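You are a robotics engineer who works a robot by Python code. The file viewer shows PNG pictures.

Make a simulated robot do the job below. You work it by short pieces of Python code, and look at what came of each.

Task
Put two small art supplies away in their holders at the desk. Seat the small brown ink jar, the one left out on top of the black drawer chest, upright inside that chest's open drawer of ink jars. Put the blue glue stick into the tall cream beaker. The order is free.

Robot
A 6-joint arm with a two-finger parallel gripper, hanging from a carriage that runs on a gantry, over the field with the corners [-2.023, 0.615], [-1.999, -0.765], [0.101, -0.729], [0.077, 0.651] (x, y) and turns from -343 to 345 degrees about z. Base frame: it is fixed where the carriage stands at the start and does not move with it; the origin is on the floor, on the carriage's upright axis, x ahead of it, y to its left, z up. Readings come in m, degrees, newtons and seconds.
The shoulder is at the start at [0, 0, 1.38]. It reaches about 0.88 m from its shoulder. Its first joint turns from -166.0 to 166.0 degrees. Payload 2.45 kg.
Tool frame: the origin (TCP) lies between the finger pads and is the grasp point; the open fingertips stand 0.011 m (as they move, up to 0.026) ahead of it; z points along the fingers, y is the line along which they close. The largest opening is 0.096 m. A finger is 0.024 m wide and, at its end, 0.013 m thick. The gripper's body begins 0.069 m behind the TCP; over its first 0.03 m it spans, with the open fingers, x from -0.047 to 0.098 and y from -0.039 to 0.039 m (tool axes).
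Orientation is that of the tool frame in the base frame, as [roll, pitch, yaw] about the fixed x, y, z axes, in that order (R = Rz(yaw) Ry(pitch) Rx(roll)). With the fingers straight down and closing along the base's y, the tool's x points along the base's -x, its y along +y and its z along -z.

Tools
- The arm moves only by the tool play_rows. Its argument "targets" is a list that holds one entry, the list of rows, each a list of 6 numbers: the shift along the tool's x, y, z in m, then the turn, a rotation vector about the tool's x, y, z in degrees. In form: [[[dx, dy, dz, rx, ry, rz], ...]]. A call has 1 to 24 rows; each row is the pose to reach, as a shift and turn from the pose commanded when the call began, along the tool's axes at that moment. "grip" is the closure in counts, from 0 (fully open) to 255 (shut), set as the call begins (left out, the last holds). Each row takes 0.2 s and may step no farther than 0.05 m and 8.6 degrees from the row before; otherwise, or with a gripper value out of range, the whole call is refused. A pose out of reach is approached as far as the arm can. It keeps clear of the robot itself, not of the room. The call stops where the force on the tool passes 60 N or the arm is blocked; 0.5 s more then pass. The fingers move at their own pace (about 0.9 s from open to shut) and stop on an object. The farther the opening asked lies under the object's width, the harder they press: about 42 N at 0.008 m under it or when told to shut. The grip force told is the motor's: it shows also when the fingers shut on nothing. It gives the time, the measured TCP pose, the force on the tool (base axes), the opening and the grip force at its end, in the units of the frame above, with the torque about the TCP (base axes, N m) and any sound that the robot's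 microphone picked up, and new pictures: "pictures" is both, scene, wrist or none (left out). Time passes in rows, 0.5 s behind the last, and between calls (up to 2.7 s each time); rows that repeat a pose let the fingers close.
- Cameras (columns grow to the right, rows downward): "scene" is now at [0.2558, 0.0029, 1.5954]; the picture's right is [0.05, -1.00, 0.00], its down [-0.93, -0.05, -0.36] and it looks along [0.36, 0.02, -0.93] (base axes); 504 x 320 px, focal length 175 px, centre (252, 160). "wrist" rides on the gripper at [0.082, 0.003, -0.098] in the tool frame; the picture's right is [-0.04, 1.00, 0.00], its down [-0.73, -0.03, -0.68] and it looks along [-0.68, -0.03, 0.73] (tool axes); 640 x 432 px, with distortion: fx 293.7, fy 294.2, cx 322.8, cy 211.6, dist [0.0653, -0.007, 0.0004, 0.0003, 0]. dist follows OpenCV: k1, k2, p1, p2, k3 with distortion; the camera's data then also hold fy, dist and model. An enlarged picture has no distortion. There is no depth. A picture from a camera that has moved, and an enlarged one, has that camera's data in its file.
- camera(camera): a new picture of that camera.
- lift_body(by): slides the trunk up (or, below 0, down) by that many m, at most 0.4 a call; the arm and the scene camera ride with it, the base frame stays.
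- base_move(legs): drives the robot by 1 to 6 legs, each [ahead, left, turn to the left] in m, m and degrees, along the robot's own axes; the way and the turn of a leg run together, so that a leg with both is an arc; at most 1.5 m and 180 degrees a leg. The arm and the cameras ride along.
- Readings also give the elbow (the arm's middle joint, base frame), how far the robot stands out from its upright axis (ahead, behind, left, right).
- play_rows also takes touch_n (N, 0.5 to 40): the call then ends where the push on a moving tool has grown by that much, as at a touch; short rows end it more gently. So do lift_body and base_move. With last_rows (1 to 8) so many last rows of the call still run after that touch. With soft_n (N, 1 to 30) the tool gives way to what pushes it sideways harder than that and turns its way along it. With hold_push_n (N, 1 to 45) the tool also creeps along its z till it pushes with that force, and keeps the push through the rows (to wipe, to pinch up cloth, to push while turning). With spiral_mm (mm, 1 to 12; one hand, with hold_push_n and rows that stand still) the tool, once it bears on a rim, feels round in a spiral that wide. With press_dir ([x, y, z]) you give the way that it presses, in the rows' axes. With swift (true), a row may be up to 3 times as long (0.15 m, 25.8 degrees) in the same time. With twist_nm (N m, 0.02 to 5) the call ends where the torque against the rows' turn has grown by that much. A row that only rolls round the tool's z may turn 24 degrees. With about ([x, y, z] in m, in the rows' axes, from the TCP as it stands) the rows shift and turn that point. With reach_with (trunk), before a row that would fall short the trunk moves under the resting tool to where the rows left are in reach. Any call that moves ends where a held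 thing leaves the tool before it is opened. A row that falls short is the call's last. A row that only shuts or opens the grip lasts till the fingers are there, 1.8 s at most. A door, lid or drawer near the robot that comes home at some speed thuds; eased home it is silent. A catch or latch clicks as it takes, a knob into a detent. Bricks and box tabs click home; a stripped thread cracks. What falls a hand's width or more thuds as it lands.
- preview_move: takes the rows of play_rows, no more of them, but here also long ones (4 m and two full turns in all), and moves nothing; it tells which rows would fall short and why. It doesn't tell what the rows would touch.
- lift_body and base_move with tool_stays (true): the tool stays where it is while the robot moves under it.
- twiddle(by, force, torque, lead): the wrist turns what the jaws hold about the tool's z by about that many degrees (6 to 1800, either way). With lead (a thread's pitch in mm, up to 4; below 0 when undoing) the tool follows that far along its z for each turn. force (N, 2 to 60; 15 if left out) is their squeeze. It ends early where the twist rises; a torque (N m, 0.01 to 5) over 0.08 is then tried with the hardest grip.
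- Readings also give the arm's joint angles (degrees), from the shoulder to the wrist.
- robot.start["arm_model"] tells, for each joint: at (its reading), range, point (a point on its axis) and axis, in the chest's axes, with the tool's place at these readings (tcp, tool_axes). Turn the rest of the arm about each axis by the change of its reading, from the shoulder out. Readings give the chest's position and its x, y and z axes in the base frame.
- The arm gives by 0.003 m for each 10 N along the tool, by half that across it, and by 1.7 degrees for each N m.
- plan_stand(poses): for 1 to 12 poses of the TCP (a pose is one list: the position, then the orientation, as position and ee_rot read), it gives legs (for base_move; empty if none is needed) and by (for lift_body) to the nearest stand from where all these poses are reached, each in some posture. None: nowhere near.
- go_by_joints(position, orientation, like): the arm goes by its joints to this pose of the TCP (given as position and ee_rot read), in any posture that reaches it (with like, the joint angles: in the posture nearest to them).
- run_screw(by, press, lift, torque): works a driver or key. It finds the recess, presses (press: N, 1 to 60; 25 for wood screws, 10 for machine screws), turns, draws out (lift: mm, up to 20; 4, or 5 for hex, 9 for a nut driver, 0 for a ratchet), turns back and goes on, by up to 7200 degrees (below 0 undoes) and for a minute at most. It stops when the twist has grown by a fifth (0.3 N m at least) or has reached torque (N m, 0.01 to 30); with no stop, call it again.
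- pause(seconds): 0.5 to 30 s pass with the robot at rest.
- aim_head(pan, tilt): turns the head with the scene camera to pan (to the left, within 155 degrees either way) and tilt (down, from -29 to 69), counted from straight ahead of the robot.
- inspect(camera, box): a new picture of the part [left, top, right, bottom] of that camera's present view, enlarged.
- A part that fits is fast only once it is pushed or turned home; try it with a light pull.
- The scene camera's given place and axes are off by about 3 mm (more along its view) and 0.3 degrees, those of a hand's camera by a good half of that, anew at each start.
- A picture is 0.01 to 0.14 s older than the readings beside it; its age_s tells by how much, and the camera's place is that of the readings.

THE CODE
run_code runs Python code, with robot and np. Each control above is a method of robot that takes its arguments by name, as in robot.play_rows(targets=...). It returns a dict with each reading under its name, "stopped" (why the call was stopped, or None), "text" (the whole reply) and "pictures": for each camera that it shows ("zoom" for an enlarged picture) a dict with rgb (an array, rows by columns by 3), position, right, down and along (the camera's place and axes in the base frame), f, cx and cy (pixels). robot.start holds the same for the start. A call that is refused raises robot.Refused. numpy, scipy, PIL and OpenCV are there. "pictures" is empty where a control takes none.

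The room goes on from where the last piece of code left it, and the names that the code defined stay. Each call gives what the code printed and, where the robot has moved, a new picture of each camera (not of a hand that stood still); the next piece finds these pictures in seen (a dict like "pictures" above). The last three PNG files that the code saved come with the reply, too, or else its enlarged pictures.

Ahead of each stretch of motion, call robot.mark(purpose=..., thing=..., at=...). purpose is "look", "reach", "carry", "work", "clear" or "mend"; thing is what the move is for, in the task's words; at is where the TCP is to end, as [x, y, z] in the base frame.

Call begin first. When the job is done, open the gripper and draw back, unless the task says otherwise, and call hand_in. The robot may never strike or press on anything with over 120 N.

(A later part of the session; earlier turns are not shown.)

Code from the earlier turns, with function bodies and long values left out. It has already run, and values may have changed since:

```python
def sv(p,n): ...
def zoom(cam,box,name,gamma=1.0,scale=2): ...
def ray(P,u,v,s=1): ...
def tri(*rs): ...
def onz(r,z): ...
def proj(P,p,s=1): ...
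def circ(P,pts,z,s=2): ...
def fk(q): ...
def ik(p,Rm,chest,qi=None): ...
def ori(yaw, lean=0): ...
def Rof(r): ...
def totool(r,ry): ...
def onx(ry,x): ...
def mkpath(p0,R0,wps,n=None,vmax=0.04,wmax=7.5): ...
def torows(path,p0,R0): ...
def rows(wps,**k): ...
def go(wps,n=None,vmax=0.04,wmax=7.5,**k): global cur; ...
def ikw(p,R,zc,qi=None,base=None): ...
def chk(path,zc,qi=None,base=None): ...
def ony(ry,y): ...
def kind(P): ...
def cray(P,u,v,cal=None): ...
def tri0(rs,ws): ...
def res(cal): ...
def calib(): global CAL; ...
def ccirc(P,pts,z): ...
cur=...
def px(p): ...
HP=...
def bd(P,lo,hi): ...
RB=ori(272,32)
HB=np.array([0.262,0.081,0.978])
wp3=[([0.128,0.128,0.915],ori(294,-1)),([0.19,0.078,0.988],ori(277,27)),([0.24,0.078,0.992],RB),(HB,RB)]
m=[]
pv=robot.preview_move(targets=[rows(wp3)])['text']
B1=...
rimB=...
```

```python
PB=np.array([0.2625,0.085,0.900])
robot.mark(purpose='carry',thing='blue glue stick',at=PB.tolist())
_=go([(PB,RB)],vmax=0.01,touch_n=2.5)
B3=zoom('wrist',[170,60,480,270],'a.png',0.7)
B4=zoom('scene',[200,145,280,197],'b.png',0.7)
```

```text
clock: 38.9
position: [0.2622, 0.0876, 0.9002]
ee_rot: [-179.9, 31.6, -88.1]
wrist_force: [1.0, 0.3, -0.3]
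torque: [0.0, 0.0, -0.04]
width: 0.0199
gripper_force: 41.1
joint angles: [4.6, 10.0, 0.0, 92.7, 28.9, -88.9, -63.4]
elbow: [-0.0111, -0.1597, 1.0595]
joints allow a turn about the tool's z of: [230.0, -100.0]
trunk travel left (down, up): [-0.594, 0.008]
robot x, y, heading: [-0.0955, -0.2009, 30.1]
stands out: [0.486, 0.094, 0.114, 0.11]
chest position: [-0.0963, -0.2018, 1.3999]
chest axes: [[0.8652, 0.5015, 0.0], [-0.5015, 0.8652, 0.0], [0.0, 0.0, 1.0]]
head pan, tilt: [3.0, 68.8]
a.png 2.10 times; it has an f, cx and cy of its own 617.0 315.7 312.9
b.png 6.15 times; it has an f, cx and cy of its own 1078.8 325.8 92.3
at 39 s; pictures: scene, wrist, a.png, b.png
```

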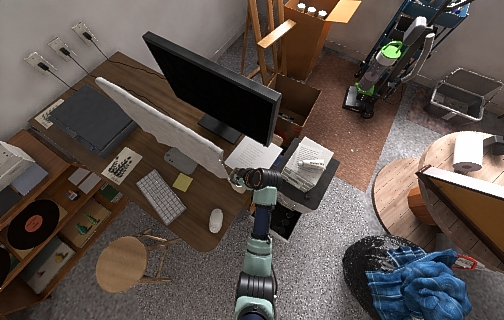

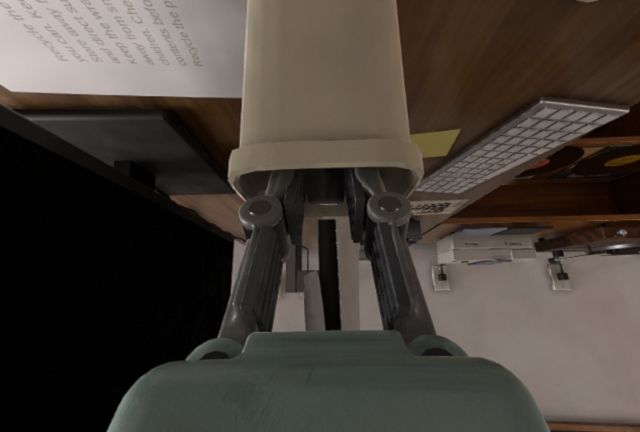

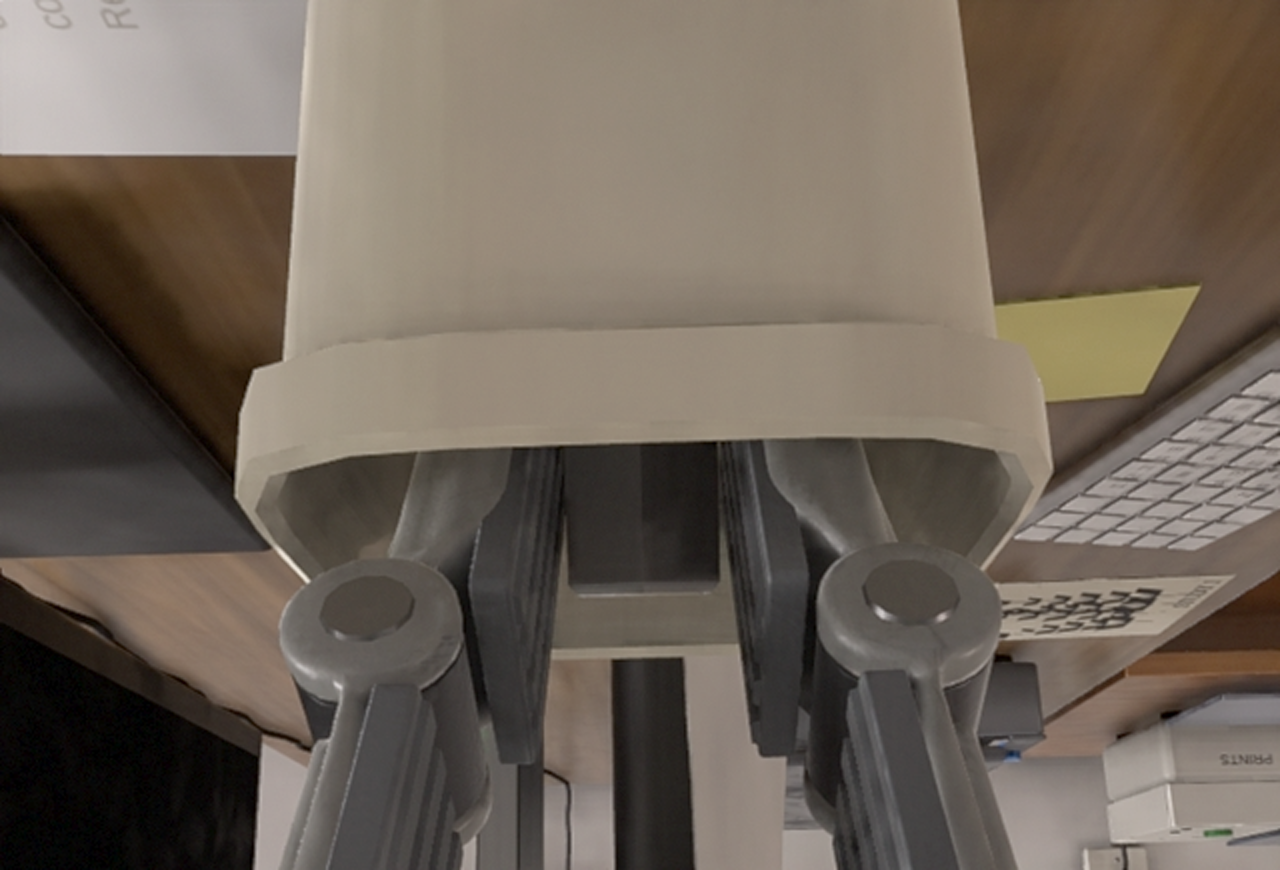

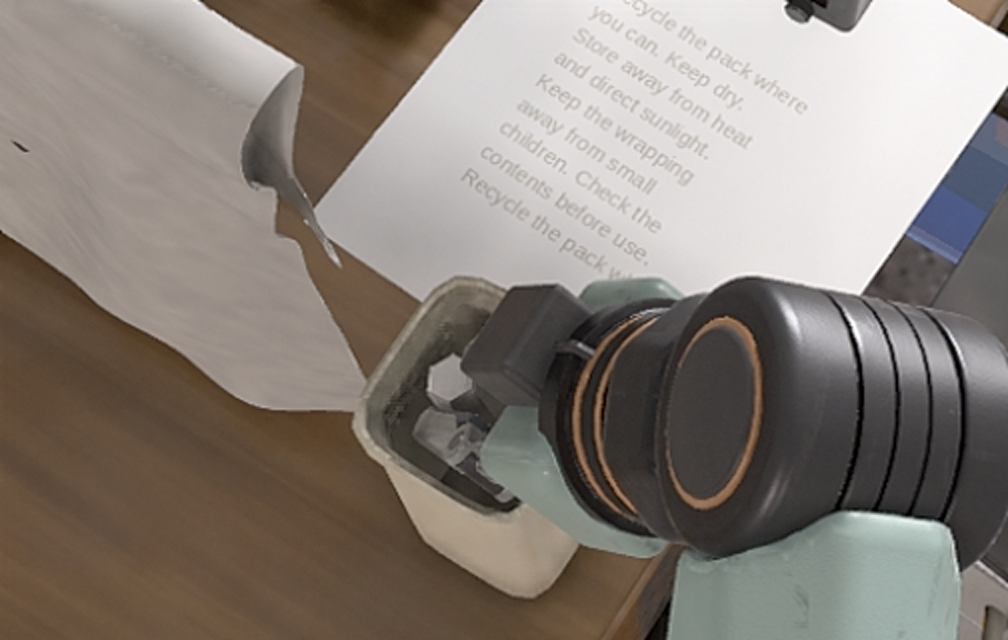

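```python
robot.mark(purpose='clear',thing='blue glue stick',at=[0.28,-0.05,1.02])
cur=robot.play_rows(targets=[[[0]*6]],grip=188,pictures='wrist');print(cur['text'])
B5=zoom('scene',[200,145,280,197],'b.png',0.6)
```

```text
clock: 39.4
position: [0.2621, 0.0876, 0.9]
ee_rot: [-179.9, 31.6, -88.1]
wrist_force: [0.1, -0.7, 0.5]
mean force: [-0.06, -0.06, 0.09]
torque: [0.01, 0.0, 0.0]
width: 0.0254
gripper_force: 0.0
joint angles: [4.6, 9.9, 0.0, 92.7, 28.9, -88.9, -63.5]
elbow: [-0.0111, -0.1597, 1.0595]
joints allow a turn about the tool's z of: [230.0, -100.0]
trunk travel left (down, up): [-0.594, 0.008]
robot x, y, heading: [-0.0955, -0.2009, 30.1]
stands out: [0.489, 0.094, 0.114, 0.11]
chest position: [-0.0963, -0.2018, 1.3999]
chest axes: [[0.8652, 0.5015, 0.0], [-0.5015, 0.8652, 0.0], [0.0, 0.0, 1.0]]
head pan, tilt: [3.0, 68.8]
b.png 6.15 times; it has an f, cx and cy of its own 1078.8 325.8 92.3
at 39 s; pictures: scene, wrist, b.png
```

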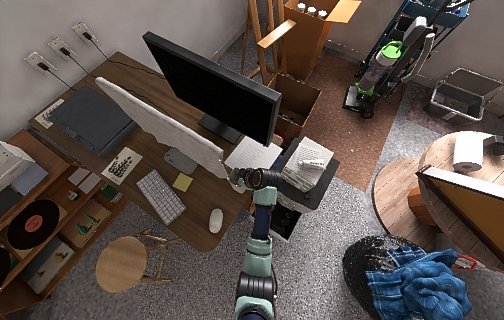

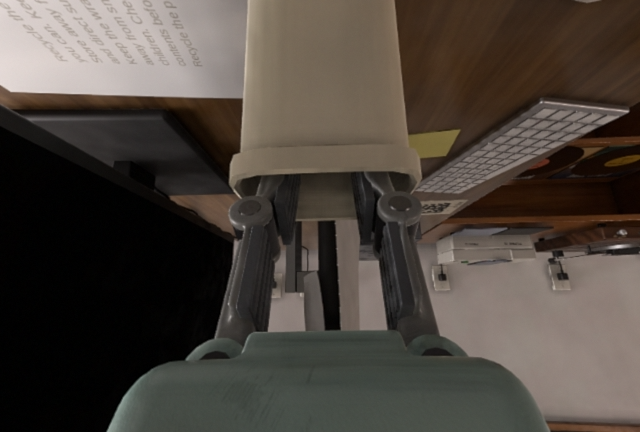

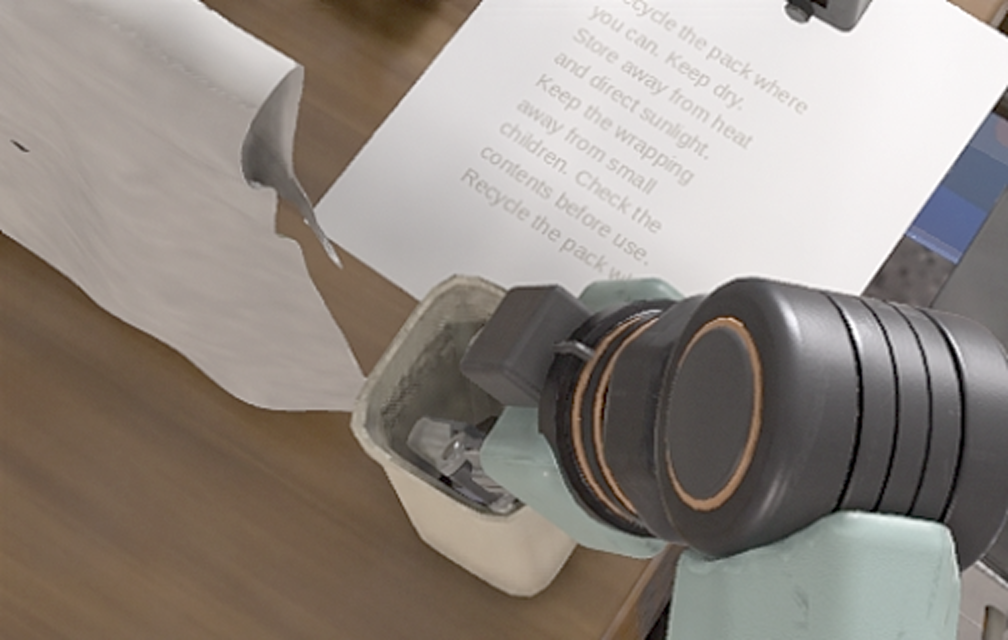

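```python
Rn=Rof(cur)
robot.mark(purpose='clear',thing='tall cream beaker',at=[0.30,-0.04,1.01])
_=go([([0.2622,0.082,0.965],Rn)],vmax=0.025,pictures='none')
if cur['stopped'] is None:
    _=go([([0.30,-0.04,1.01],Rn)],grip=0)
F1=zoom('scene',[214,162,264,196],'a.png',0.55)
F2=zoom('scene',[236,190,320,244],'b.png',0.45)
```

```text
clock: 40.9
position: [0.2602, 0.0817, 0.9654]
ee_rot: [-179.9, 31.6, -88.1]
wrist_force: [0.3, -0.2, 0.2]
torque: [0.02, 0.0, -0.03]
width: 0.0254
gripper_force: 0.0
joint angles: [5.4, 11.6, 0.0, 102.9, 29.5, -99.7, -58.2]
elbow: [-0.002, -0.1577, 1.0601]
joints allow a turn about the tool's z of: [230.0, -110.0]
trunk travel left (down, up): [-0.594, 0.008]
robot x, y, heading: [-0.0955, -0.2009, 30.1]
stands out: [0.486, 0.094, 0.114, 0.11]
chest position: [-0.0963, -0.2018, 1.3999]
chest axes: [[0.8652, 0.5015, 0.0], [-0.5015, 0.8652, 0.0], [0.0, 0.0, 1.0]]
head pan, tilt: [3.0, 68.8]
clock: 42.5
position: [0.3018, -0.0405, 1.0131]
ee_rot: [-179.9, 31.9, -87.6]
wrist_force: [-0.2, 0.0, 0.0]
torque: [0.03, 0.0, -0.03]
width: 0.0955
gripper_force: 0.1
joint angles: [23.8, 15.4, 0.0, 106.8, 35.5, -114.9, -68.6]
elbow: [0.031, -0.1887, 1.0675]
joints allow a turn about the tool's z of: [240.0, -100.0]
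trunk travel left (down, up): [-0.594, 0.008]
robot x, y, heading: [-0.0955, -0.2009, 30.1]
stands out: [0.487, 0.094, 0.114, 0.22]
chest position: [-0.0963, -0.2017, 1.3999]
chest axes: [[0.8652, 0.5015, 0.0], [-0.5015, 0.8652, 0.0], [0.0, 0.0, 1.0]]
head pan, tilt: [3.0, 68.8]
a.png 9.41 times; it has an f, cx and cy of its own 1650.0 374.4 -18.8
b.png 5.93 times; it has an f, cx and cy of its own 1038.9 97.9 -177.8
at 42 s; pictures: scene, wrist, a.png, b.png
```

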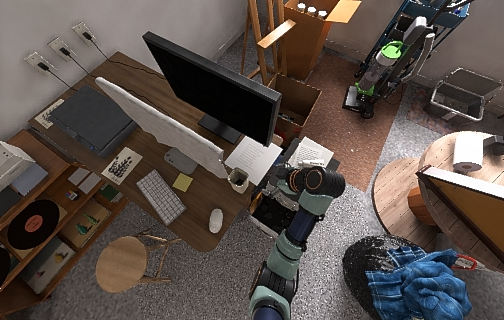

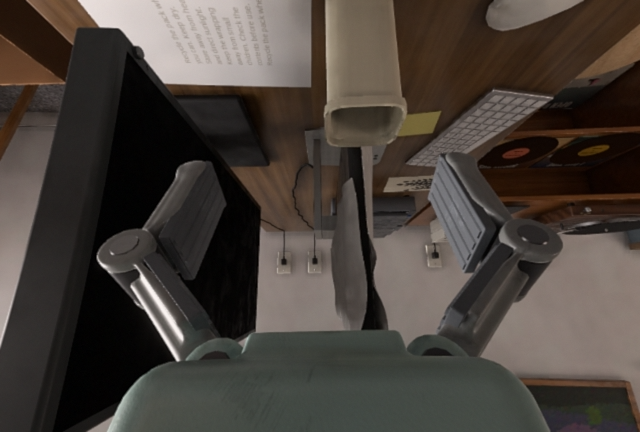

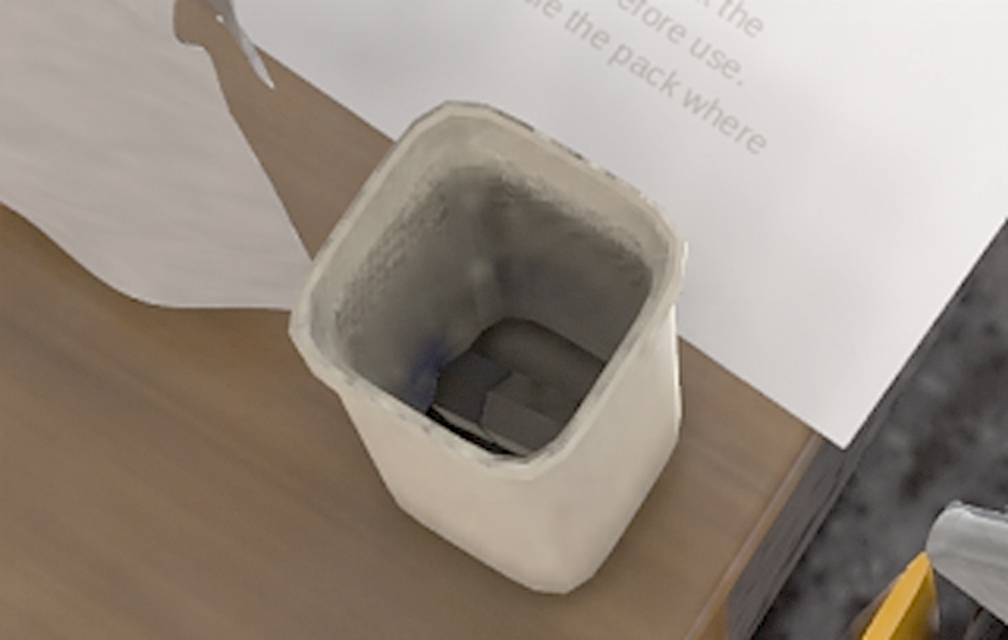

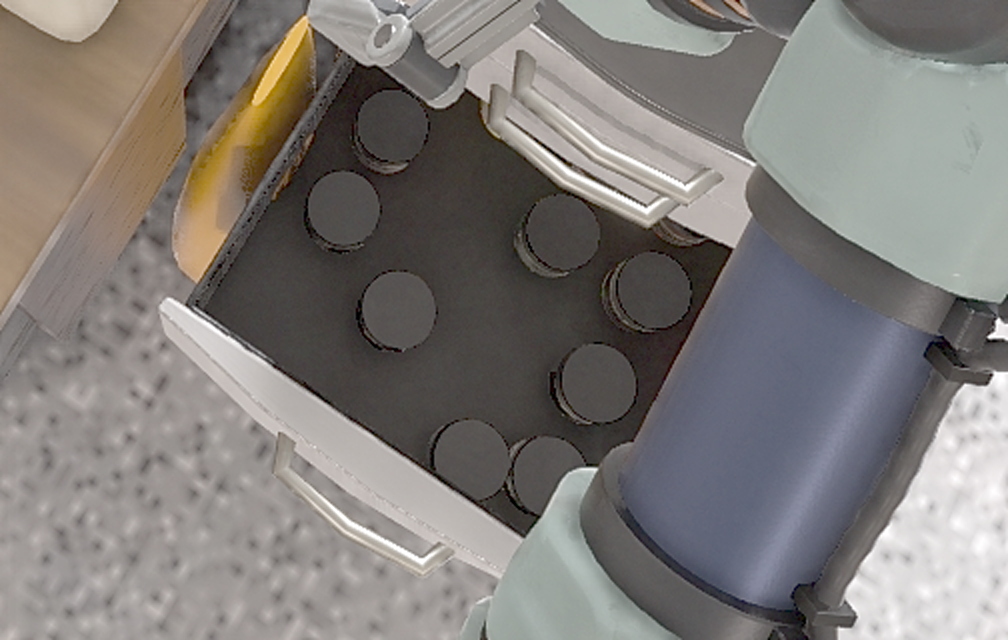

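Request:
hand_in()

```text
Handed in.
```

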